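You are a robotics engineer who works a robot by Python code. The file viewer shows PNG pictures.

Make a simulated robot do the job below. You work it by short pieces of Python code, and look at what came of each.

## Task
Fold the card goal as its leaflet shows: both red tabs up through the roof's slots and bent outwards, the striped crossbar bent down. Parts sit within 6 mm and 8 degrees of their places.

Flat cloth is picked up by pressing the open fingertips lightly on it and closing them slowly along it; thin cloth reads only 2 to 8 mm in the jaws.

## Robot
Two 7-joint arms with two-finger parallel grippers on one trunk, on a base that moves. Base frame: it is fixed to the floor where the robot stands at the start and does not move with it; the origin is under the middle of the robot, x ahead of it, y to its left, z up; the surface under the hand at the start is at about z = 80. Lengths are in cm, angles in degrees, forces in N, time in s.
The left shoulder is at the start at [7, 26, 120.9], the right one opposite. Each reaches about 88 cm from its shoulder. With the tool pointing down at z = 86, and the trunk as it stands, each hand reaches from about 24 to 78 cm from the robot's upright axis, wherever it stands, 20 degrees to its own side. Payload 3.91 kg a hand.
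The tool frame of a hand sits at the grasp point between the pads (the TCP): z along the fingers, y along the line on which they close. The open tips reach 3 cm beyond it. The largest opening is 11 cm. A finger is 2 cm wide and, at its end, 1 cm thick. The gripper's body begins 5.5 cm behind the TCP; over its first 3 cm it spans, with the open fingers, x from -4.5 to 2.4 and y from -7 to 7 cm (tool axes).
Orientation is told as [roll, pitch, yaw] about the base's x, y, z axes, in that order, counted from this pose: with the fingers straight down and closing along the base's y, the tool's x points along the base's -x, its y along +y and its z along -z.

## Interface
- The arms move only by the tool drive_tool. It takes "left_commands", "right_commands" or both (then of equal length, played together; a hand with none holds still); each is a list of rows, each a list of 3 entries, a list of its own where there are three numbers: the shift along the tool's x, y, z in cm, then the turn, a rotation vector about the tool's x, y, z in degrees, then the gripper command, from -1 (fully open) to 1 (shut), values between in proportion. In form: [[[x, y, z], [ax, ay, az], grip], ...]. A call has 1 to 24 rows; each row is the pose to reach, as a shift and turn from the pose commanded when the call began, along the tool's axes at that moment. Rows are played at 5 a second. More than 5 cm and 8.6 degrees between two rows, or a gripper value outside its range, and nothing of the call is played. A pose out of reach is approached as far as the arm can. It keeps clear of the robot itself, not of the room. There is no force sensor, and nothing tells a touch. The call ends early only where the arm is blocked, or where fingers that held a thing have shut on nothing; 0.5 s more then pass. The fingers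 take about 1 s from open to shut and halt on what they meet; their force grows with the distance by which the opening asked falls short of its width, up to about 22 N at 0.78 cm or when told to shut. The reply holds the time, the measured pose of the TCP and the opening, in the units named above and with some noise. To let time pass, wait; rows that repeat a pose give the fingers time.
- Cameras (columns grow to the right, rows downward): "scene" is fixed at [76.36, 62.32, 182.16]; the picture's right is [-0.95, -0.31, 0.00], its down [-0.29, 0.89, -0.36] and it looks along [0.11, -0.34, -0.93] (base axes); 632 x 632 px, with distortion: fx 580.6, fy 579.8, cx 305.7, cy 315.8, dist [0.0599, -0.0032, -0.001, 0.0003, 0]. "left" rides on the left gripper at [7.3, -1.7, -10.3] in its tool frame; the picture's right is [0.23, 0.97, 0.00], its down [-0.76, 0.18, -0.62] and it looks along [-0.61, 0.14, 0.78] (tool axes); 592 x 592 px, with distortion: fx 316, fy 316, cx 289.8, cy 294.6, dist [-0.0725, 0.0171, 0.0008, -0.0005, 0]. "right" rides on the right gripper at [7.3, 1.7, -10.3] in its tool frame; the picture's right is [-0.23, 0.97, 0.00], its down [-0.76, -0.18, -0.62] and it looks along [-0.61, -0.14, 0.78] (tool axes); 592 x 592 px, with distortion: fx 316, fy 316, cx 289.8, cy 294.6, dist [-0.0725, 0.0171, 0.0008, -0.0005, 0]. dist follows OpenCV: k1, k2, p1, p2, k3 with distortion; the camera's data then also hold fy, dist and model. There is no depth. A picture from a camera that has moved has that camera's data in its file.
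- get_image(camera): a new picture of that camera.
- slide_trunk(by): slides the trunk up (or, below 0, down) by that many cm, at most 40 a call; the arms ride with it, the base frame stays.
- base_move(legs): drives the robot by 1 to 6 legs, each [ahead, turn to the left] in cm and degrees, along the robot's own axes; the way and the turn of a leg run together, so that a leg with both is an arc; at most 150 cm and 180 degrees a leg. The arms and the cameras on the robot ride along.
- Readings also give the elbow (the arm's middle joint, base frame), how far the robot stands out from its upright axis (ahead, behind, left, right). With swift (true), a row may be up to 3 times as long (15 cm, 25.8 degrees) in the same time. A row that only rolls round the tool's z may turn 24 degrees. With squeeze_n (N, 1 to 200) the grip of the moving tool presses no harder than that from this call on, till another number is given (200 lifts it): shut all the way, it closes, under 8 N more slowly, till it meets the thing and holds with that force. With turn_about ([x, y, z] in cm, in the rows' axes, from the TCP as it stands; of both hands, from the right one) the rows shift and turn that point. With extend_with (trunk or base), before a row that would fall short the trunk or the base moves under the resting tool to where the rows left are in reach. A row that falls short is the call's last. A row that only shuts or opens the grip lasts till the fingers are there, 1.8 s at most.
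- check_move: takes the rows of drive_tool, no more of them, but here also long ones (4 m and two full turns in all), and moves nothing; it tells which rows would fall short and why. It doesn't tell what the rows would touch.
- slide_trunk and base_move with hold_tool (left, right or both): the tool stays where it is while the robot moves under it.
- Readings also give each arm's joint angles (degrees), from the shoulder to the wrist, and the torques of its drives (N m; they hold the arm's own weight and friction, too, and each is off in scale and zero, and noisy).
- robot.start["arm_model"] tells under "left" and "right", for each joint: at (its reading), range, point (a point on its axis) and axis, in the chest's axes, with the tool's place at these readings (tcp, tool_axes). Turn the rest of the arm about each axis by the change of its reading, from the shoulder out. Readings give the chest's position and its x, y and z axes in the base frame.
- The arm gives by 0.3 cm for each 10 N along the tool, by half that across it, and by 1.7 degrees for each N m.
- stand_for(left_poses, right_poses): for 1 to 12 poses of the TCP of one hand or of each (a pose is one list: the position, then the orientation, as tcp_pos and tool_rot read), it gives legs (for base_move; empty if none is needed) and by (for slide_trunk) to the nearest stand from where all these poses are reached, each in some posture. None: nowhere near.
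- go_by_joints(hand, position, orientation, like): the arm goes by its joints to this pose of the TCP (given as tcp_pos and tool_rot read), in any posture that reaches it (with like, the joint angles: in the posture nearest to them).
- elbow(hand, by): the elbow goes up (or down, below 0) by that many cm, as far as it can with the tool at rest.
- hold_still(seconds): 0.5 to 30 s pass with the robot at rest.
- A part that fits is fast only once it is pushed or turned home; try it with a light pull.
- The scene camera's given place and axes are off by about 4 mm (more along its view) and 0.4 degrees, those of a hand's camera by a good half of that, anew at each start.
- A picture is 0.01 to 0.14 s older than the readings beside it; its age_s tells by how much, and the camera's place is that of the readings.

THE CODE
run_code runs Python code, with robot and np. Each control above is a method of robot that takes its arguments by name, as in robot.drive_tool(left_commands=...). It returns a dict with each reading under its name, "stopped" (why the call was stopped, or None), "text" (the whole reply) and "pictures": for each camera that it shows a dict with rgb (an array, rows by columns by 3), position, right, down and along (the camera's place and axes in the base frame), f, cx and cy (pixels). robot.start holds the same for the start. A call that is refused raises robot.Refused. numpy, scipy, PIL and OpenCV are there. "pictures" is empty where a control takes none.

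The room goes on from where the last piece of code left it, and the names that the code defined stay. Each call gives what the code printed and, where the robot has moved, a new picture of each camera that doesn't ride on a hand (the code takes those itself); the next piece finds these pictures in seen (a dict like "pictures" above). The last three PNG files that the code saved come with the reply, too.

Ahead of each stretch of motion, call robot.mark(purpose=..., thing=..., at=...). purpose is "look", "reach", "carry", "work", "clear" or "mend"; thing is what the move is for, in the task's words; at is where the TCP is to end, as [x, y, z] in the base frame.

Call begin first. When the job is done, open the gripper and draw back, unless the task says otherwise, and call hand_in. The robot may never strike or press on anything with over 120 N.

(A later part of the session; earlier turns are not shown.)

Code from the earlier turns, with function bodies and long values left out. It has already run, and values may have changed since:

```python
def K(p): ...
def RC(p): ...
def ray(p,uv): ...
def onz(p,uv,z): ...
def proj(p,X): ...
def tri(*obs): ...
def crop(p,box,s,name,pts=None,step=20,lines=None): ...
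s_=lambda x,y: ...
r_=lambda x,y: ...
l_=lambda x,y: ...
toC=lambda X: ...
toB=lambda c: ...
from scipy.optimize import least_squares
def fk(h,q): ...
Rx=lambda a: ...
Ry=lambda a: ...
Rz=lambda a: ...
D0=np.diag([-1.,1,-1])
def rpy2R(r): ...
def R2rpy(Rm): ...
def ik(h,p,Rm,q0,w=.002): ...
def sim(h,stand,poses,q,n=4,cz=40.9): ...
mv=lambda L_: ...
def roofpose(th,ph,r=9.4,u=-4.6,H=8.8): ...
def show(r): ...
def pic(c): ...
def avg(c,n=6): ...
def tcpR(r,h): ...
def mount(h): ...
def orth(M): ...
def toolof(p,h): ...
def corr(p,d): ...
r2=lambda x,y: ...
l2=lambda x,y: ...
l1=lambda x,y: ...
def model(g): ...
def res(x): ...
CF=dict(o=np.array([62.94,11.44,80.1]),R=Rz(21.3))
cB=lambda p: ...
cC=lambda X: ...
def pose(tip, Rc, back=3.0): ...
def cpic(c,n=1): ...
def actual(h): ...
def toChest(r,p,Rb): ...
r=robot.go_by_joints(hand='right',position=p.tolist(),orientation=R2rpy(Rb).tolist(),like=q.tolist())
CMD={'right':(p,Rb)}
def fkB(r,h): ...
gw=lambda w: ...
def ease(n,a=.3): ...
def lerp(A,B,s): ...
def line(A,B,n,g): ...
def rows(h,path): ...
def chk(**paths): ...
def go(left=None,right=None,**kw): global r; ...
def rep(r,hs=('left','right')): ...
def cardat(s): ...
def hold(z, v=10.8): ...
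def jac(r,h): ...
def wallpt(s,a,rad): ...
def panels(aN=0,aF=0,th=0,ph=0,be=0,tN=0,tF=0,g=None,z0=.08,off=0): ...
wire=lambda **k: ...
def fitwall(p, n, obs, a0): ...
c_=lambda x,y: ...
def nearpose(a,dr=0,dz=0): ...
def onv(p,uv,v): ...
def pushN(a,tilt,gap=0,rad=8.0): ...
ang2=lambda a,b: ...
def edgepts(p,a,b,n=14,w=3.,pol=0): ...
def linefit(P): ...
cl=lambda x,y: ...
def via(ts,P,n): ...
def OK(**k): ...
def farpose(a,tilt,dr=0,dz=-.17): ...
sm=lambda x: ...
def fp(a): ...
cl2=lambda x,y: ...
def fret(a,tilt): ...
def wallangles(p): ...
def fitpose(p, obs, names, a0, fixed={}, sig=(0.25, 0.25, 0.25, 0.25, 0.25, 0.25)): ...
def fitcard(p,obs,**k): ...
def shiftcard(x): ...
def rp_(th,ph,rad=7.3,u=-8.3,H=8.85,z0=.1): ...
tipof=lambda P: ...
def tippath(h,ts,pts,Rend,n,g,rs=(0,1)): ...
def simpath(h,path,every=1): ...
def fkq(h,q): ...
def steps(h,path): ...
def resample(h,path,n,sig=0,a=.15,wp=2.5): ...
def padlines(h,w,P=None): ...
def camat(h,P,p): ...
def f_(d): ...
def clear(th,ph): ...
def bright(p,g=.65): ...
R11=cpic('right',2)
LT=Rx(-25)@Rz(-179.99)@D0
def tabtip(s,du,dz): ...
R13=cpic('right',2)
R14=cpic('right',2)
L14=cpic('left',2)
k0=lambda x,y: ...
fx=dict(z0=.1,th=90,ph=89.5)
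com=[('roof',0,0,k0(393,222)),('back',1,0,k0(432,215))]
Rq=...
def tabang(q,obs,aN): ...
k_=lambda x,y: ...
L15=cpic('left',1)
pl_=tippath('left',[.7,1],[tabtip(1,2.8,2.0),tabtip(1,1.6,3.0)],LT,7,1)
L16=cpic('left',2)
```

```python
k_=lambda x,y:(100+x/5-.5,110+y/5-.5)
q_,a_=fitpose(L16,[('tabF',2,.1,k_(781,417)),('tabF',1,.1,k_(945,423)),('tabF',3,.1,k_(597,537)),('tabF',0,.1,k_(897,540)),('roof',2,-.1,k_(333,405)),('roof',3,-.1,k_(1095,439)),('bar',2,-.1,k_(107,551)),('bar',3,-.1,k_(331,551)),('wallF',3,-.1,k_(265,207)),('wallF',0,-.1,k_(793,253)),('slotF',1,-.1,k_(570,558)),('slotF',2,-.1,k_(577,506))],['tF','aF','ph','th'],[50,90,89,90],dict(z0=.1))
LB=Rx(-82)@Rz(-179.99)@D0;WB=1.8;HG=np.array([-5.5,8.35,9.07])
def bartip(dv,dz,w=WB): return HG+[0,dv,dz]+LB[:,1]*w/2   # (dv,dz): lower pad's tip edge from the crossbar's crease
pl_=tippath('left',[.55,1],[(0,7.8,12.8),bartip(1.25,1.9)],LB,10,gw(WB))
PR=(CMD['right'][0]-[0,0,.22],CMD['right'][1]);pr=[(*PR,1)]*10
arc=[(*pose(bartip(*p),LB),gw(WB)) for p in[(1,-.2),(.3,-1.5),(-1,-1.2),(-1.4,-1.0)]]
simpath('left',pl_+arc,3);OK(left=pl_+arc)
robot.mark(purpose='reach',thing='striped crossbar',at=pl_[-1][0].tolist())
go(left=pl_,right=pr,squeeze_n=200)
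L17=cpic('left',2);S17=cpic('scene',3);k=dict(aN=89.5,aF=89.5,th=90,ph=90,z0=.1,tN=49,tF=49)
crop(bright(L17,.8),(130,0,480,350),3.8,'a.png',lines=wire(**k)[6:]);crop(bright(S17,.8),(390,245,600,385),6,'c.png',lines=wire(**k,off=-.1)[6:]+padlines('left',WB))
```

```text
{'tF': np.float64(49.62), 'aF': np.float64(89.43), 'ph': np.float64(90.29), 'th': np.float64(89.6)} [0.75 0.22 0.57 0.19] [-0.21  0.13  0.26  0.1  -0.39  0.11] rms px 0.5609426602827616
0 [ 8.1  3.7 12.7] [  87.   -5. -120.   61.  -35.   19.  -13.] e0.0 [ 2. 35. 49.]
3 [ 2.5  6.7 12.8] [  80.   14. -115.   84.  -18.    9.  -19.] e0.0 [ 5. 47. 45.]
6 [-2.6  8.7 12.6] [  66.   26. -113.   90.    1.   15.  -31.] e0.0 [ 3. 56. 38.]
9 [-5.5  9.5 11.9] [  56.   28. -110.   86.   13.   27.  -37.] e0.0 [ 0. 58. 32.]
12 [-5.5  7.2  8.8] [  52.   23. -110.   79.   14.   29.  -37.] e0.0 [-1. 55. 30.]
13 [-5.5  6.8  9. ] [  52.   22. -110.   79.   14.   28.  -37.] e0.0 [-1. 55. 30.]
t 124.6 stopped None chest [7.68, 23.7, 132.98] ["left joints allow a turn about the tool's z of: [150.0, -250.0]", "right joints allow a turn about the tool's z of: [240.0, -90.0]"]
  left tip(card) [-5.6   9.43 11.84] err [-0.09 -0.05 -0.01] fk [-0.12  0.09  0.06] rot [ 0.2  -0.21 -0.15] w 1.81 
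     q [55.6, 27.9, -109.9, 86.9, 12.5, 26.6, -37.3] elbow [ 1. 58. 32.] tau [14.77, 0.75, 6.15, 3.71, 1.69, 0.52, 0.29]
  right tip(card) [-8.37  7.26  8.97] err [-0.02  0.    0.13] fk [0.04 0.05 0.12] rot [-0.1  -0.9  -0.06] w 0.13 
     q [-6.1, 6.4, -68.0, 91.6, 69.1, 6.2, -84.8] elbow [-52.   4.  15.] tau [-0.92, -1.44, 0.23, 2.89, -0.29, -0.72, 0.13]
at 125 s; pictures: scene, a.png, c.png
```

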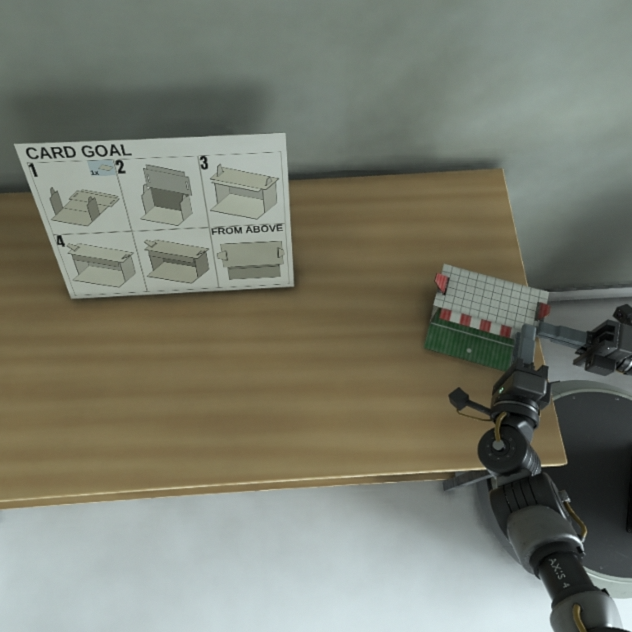

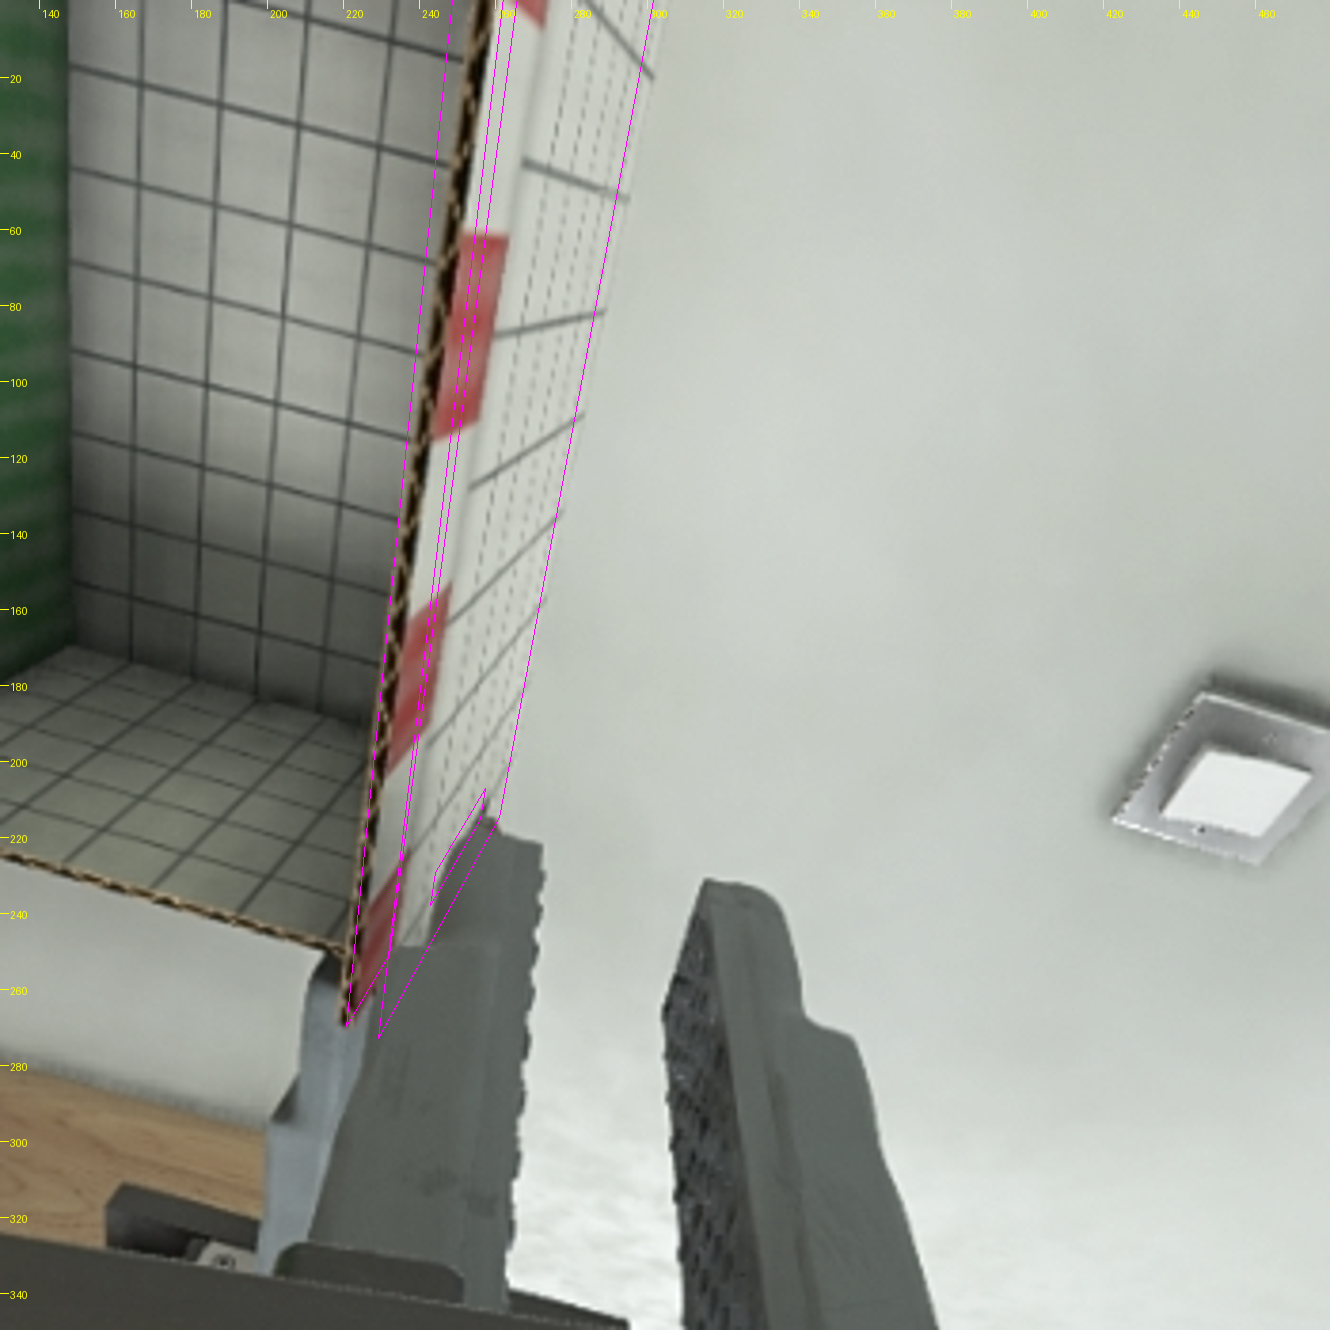

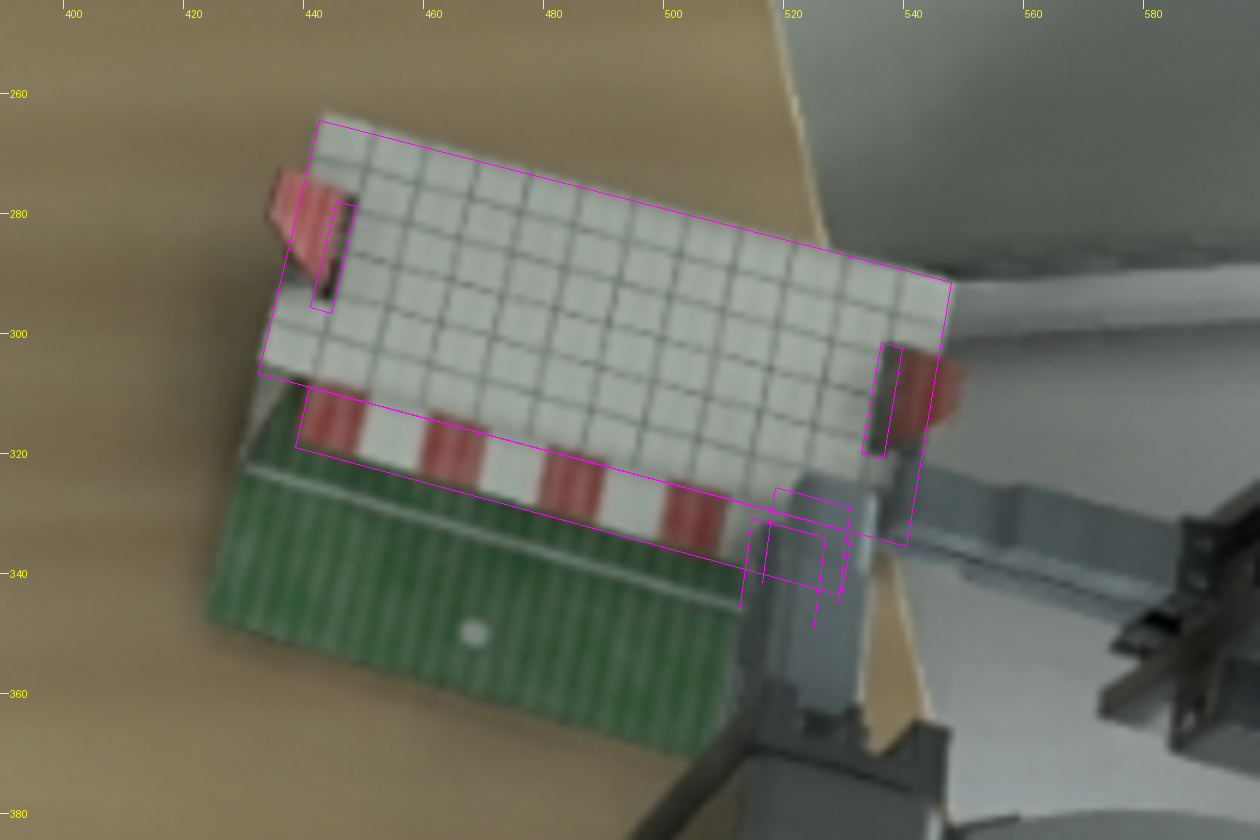

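```python
k_=lambda x,y:(130+x/3.8-.5,y/3.8-.5)
q=camat('left',CMD['left'],L17);su=lambda i:-7.69+i*15.38/9
X=np.array([(su(1),8.42,9.17),(su(3),8.42,9.17),(su(4),8.42,9.17),(su(5),8.42,9.17),(su(2),10.35,9.17),(su(4),10.35,9.17),(su(5),10.35,9.17),(su(0),10.35,9.07),(-7.87,.1,.2)])
uv=np.array([k_(*p) for p in[(409,852),(450,583),(479,420),(508,236),(387,775),(432,441),(462,233),(346,1024),(76,645)]])
def T_(x,X): return (X-HG)@(Rz(x[4])@Ry(x[3])).T+HG+x[:3]
s=least_squares(lambda x:np.r_[(proj(q,cB(T_(x,X)))-uv).ravel(),x[3:]/2],np.zeros(5));print(s.x,s.fun,T_(s.x,np.array([-5.5,8.42,9.07])))
```

```text
[ 0.42  0.14 -0.04 -0.31 -0.49] [ 0.62 -1.5   0.65 -0.58 -0.26  0.14 -0.1   0.43 -0.4   0.48  0.    0.17  0.05 -0.18 -0.34  0.76 -0.23  0.18 -0.15 -0.24] [-5.08  8.56  9.03]
at 125 s; pictures: none, as the robot has not moved
```

```python
HG=np.array([-5.5,8.35,9.04])
pl_=tippath('left',[.2,.4,.6,.7,.8,.92,1],[bartip(*p) for p in[(1.3,.9),(1.0,-.15),(.5,-1.15),(.1,-1.48),(-.5,-1.45),(-1.05,-1.2),(-1.35,-.95)]],LB,11,gw(WB))
OK(left=pl_)
robot.mark(purpose='work',thing='striped crossbar (bend down)',at=pl_[-1][0].tolist())
go(left=pl_);rep(r,['right'])
L18=cpic('left',2);S18=cpic('scene',3)
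crop(bright(L18,.7),(160,60,420,340),4.5,'a.png');crop(bright(S18,.8),(390,245,600,385),6,'c.png',lines=wire(**k,off=-.1)[6:9])
```

```text
t 127.2 stopped None chest [7.66, 23.58, 132.83] ["left joints allow a turn about the tool's z of: [150.0, -270.0]"]
  left tip(card) [-5.66  7.    8.76] err [-0.15  0.12 -0.2 ] fk [-0.19  0.12 -0.13] rot [ 0.4  -0.21 -0.25] w 1.85 
     q [53.1, 22.8, -110.8, 80.0, 14.3, 27.8, -37.1] elbow [-1. 55. 30.] tau [15.19, -2.12, 6.62, 5.45, 2.06, 0.62, 0.23]
t 127.2 stopped None chest [7.66, 23.58, 132.83] ["left joints allow a turn about the tool's z of: [150.0, -270.0]"]
  right tip(card) [-8.2   7.24  8.98] err [0.15 0.01 0.13] fk [ 0.08 -0.09  0.17] rot [-0.2  -1.1  -0.46] w 0.13 
     q [-6.1, 6.2, -67.9, 91.8, 69.3, 6.2, -85.1] elbow [-52.   4.  15.] tau [-1.32, -2.82, -0.75, 2.51, -1.27, -0.81, 0.07]
at 127 s; pictures: scene, a.png, c.png
```

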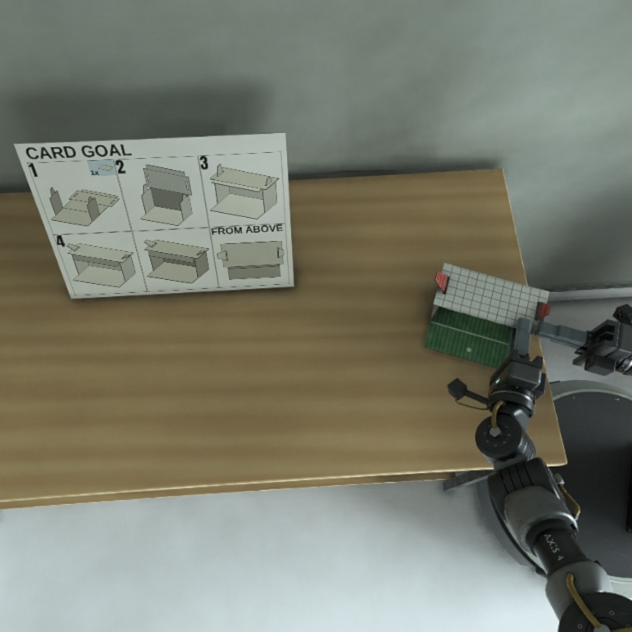

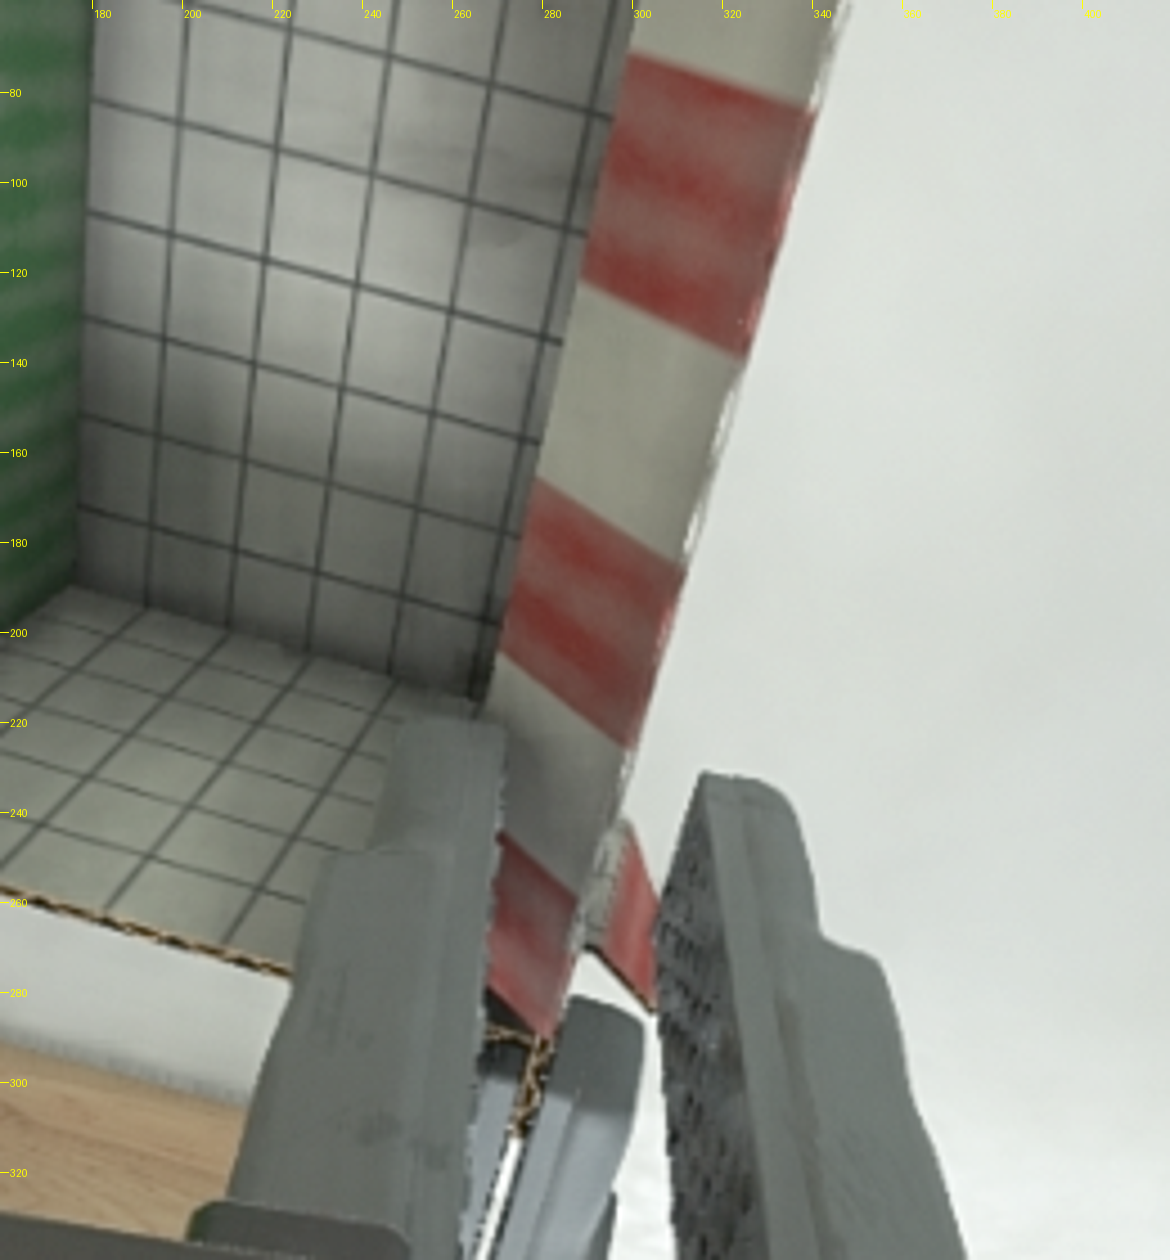

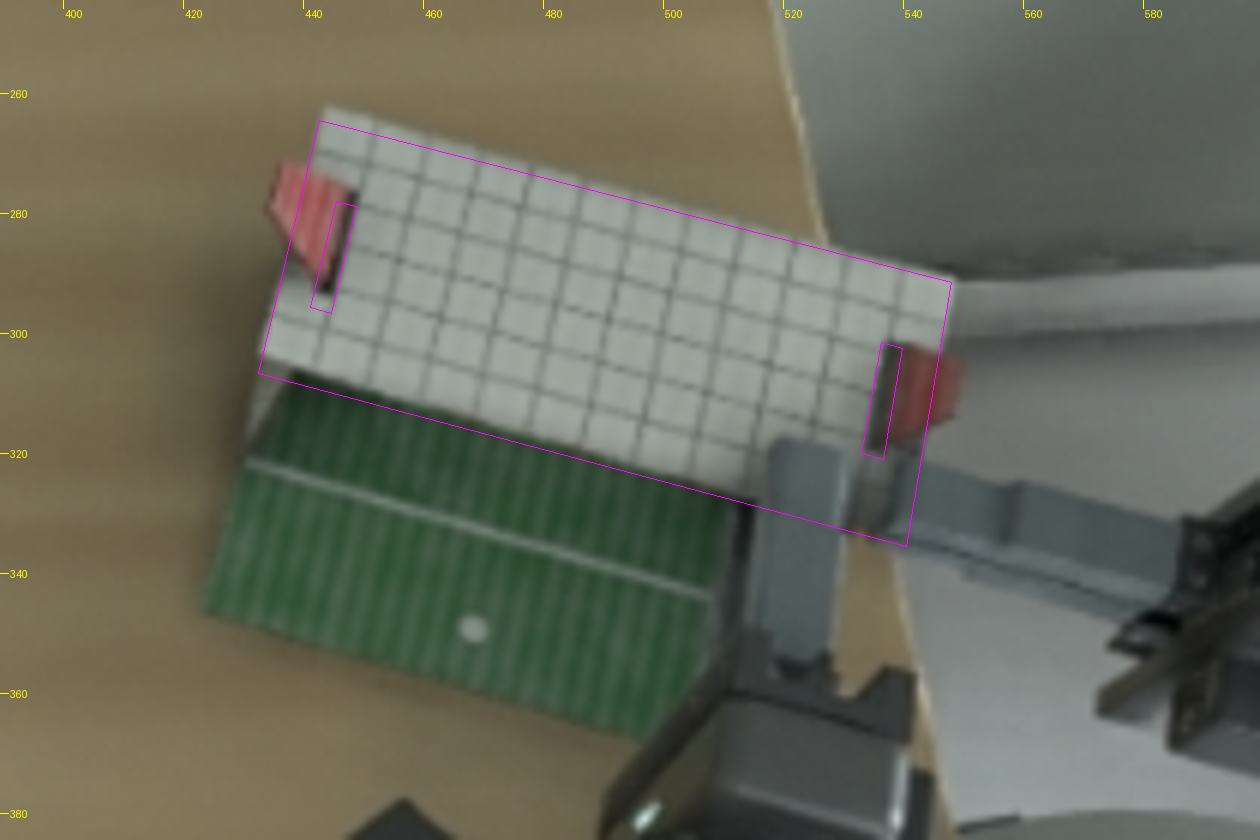

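```python
P1=pose(bartip(-1.8,-.98),LB)
go(left=[(*lerp(CMD['left'],P1,.5),1)]+[(*P1,1)]*4)
L19=cpic('left',1);crop(bright(L19,.7),(160,60,420,340),4.5,'b.png')
print(r['left_width'])
```

```text
t 128.2 stopped None chest [7.68, 23.59, 132.84] ["left joints allow a turn about the tool's z of: [150.0, -270.0]"]
  left tip(card) [-5.6   6.68  8.9 ] err [-0.08  0.26 -0.07] fk [ 0.    0.19 -0.  ] rot [-0.4  -0.11 -0.35] w 0.3 
     q [52.7, 22.2, -110.3, 79.1, 14.6, 28.5, -37.0] elbow [-1. 55. 30.] tau [14.4, -2.49, 5.94, 4.75, 1.64, 0.43, 0.37]
0.3
at 128 s; pictures: scene, b.png
```

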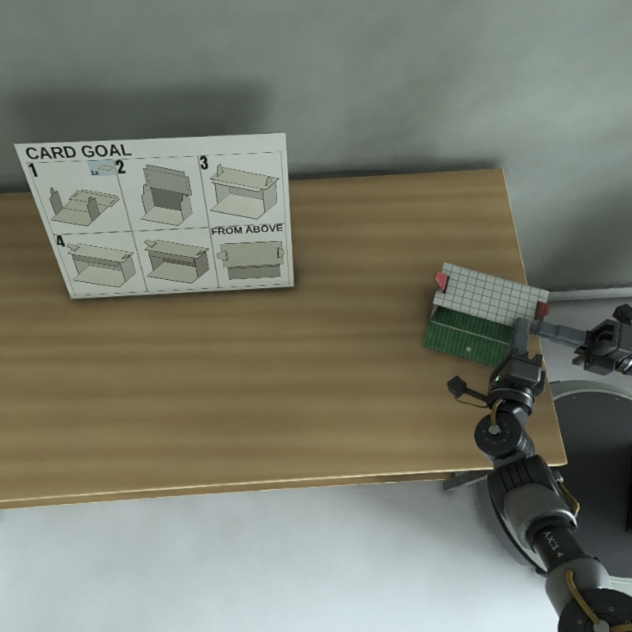

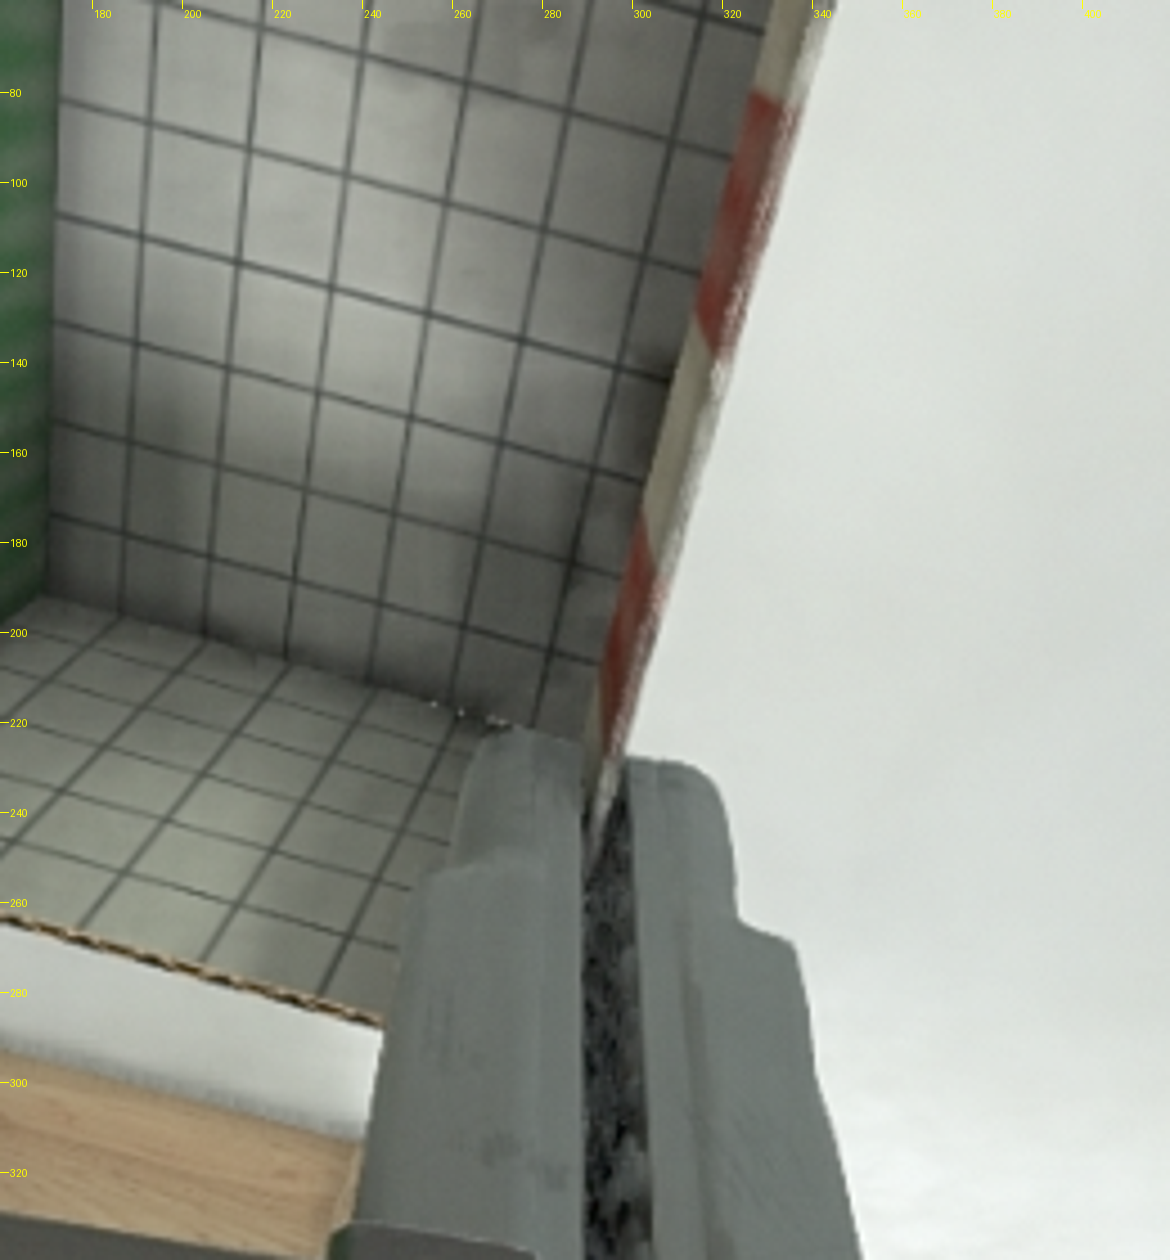

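```python
pl_=[(*CMD['left'],gw(WB))]+tippath('left',[.15,.35,.55,.7,1],[bartip(*p) for p in[(-1.2,-1.15),(-.5,-1.42),(.3,-1.45),(1.3,-1.3),(6.5,0)]],LB,10,gw(WB))
pl_=pl_[:-2]+[(p[0],p[1],-1) for p in pl_[-2:]]
OK(left=pl_)
robot.mark(purpose='clear',thing='striped crossbar',at=pl_[-1][0].tolist())
go(left=pl_);rep(r,['right'])
L20=cpic('left',1);R20=cpic('right',1)
crop(bright(L20,.7),(100,0,460,340),4,'a.png');crop(bright(R20),(170,30,410,300),4.5,'b.png')
```

```text
t 131.7 stopped None chest [7.64, 23.54, 132.97] ["left joints allow a turn about the tool's z of: [150.0, -260.0]"]
  left tip(card) [-5.62 14.68  9.91] err [-0.13 -0.05 -0.02] fk [-0.27 -0.14  0.01] rot [ 0.   -0.01  0.05] w 10.98 
     q [54.6, 32.3, -112.1, 84.6, 15.2, 33.0, -37.5] elbow [ 0. 61. 32.] tau [14.3, 1.97, 5.56, 3.49, 1.57, 0.48, 0.25]
t 131.7 stopped None chest [7.64, 23.54, 132.97] ["left joints allow a turn about the tool's z of: [150.0, -260.0]"]
  right tip(card) [-8.14  7.35  8.95] err [0.22 0.11 0.11] fk [ 0.12 -0.03  0.27] rot [-0.3  -0.9  -0.26] w 0.13 
     q [-6.0, 6.2, -67.9, 91.6, 69.1, 6.3, -84.9] elbow [-53.   4.  15.] tau [-1.33, -1.21, 0.05, 3.03, -0.45, -0.85, 0.12]
at 132 s; pictures: scene, a.png, b.png
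```

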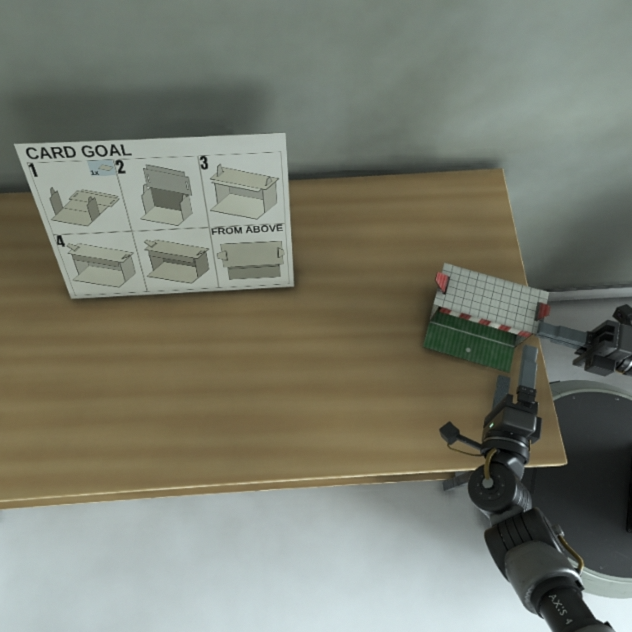

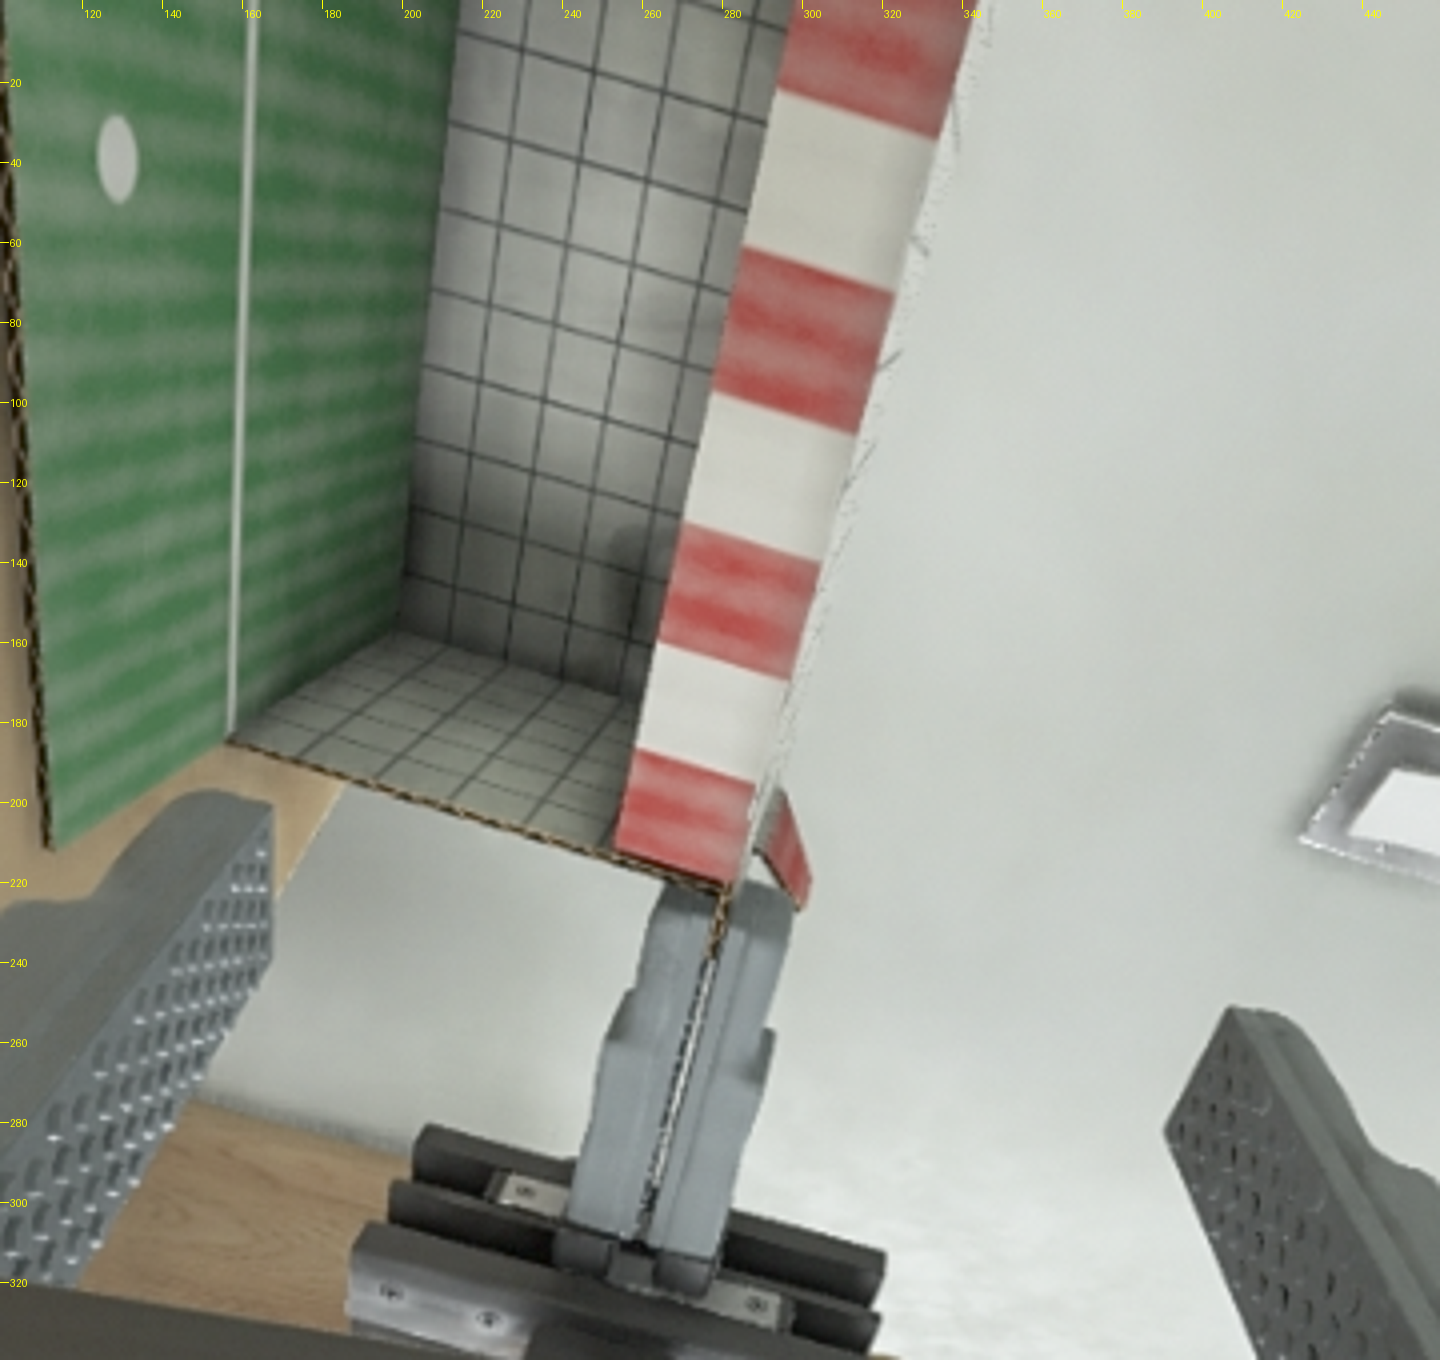

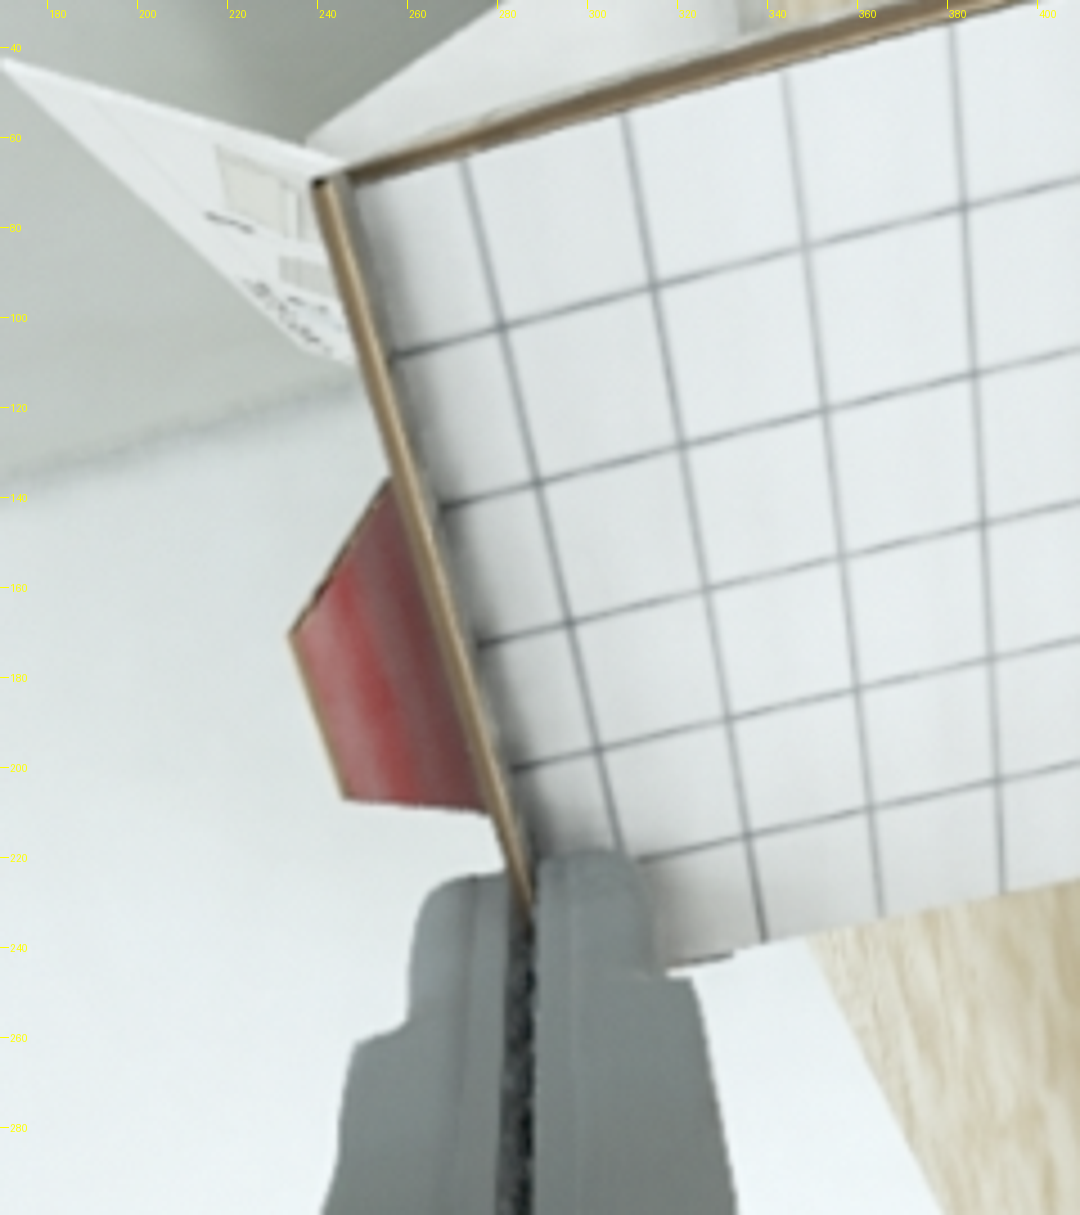

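```python
P0=(CMD['right'][0]+[0,0,.28],CMD['right'][1]);P1=(P0[0]+2.5*CF['R'][:,0],P0[1]);P2=(P1[0]-7*CF['R'][:,0],P0[1])
pr=[(*P0,1)]+line(P0,P1,5,1);pr2=[(*P1,gw(3))]+line(P1,P2,6,-1)
OK(right=pr+pr2)
robot.mark(purpose='carry',thing='card goal',at=P1[0].tolist());go(right=pr)
robot.mark(purpose='clear',thing='card goal',at=P2[0].tolist());go(right=pr2)
L21=cpic('left',2);R21=cpic('right',2);S21=cpic('scene',3);shiftcard([2.6,0,0])
crop(bright(L21,.7),(80,0,400,260),4.5,'a.png');crop(bright(R21,.8),(190,0,470,240),5,'b.png');crop(bright(S21,.8),(390,245,600,385),7,'c.png')
```

```text
t 133.3 stopped None chest [7.73, 23.64, 132.89] ["right joints allow a turn about the tool's z of: [220.0, -90.0]"]
  right tip(card) [-5.63  7.2   9.01] err [ 0.22 -0.06 -0.08] fk [ 0.1  -0.03 -0.07] rot [-0.3  -0.3  -0.05] w 0.13 
     q [-3.7, 5.9, -66.3, 90.7, 67.3, 3.7, -84.5] elbow [-51.   4.  15.] tau [2.92, -2.78, 0.49, 5.16, -0.1, 0.49, 0.0]
t 136.2 stopped None chest [7.72, 23.58, 132.7] ["right joints allow a turn about the tool's z of: [250.0, -80.0]"]
  right tip(card) [-12.8    7.3    8.96] err [ 0.05  0.05 -0.12] fk [ 0.03 -0.11 -0.12] rot [ 0.3  -0.1  -0.25] w 11.0 
     q [-12.7, 6.7, -67.5, 95.9, 68.5, 10.6, -87.9] elbow [-57.   6.  16.] tau [-1.1, -2.16, -0.33, 5.26, -0.07, 0.86, -0.1]
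at 136 s; pictures: scene, a.png, b.png, c.png
```

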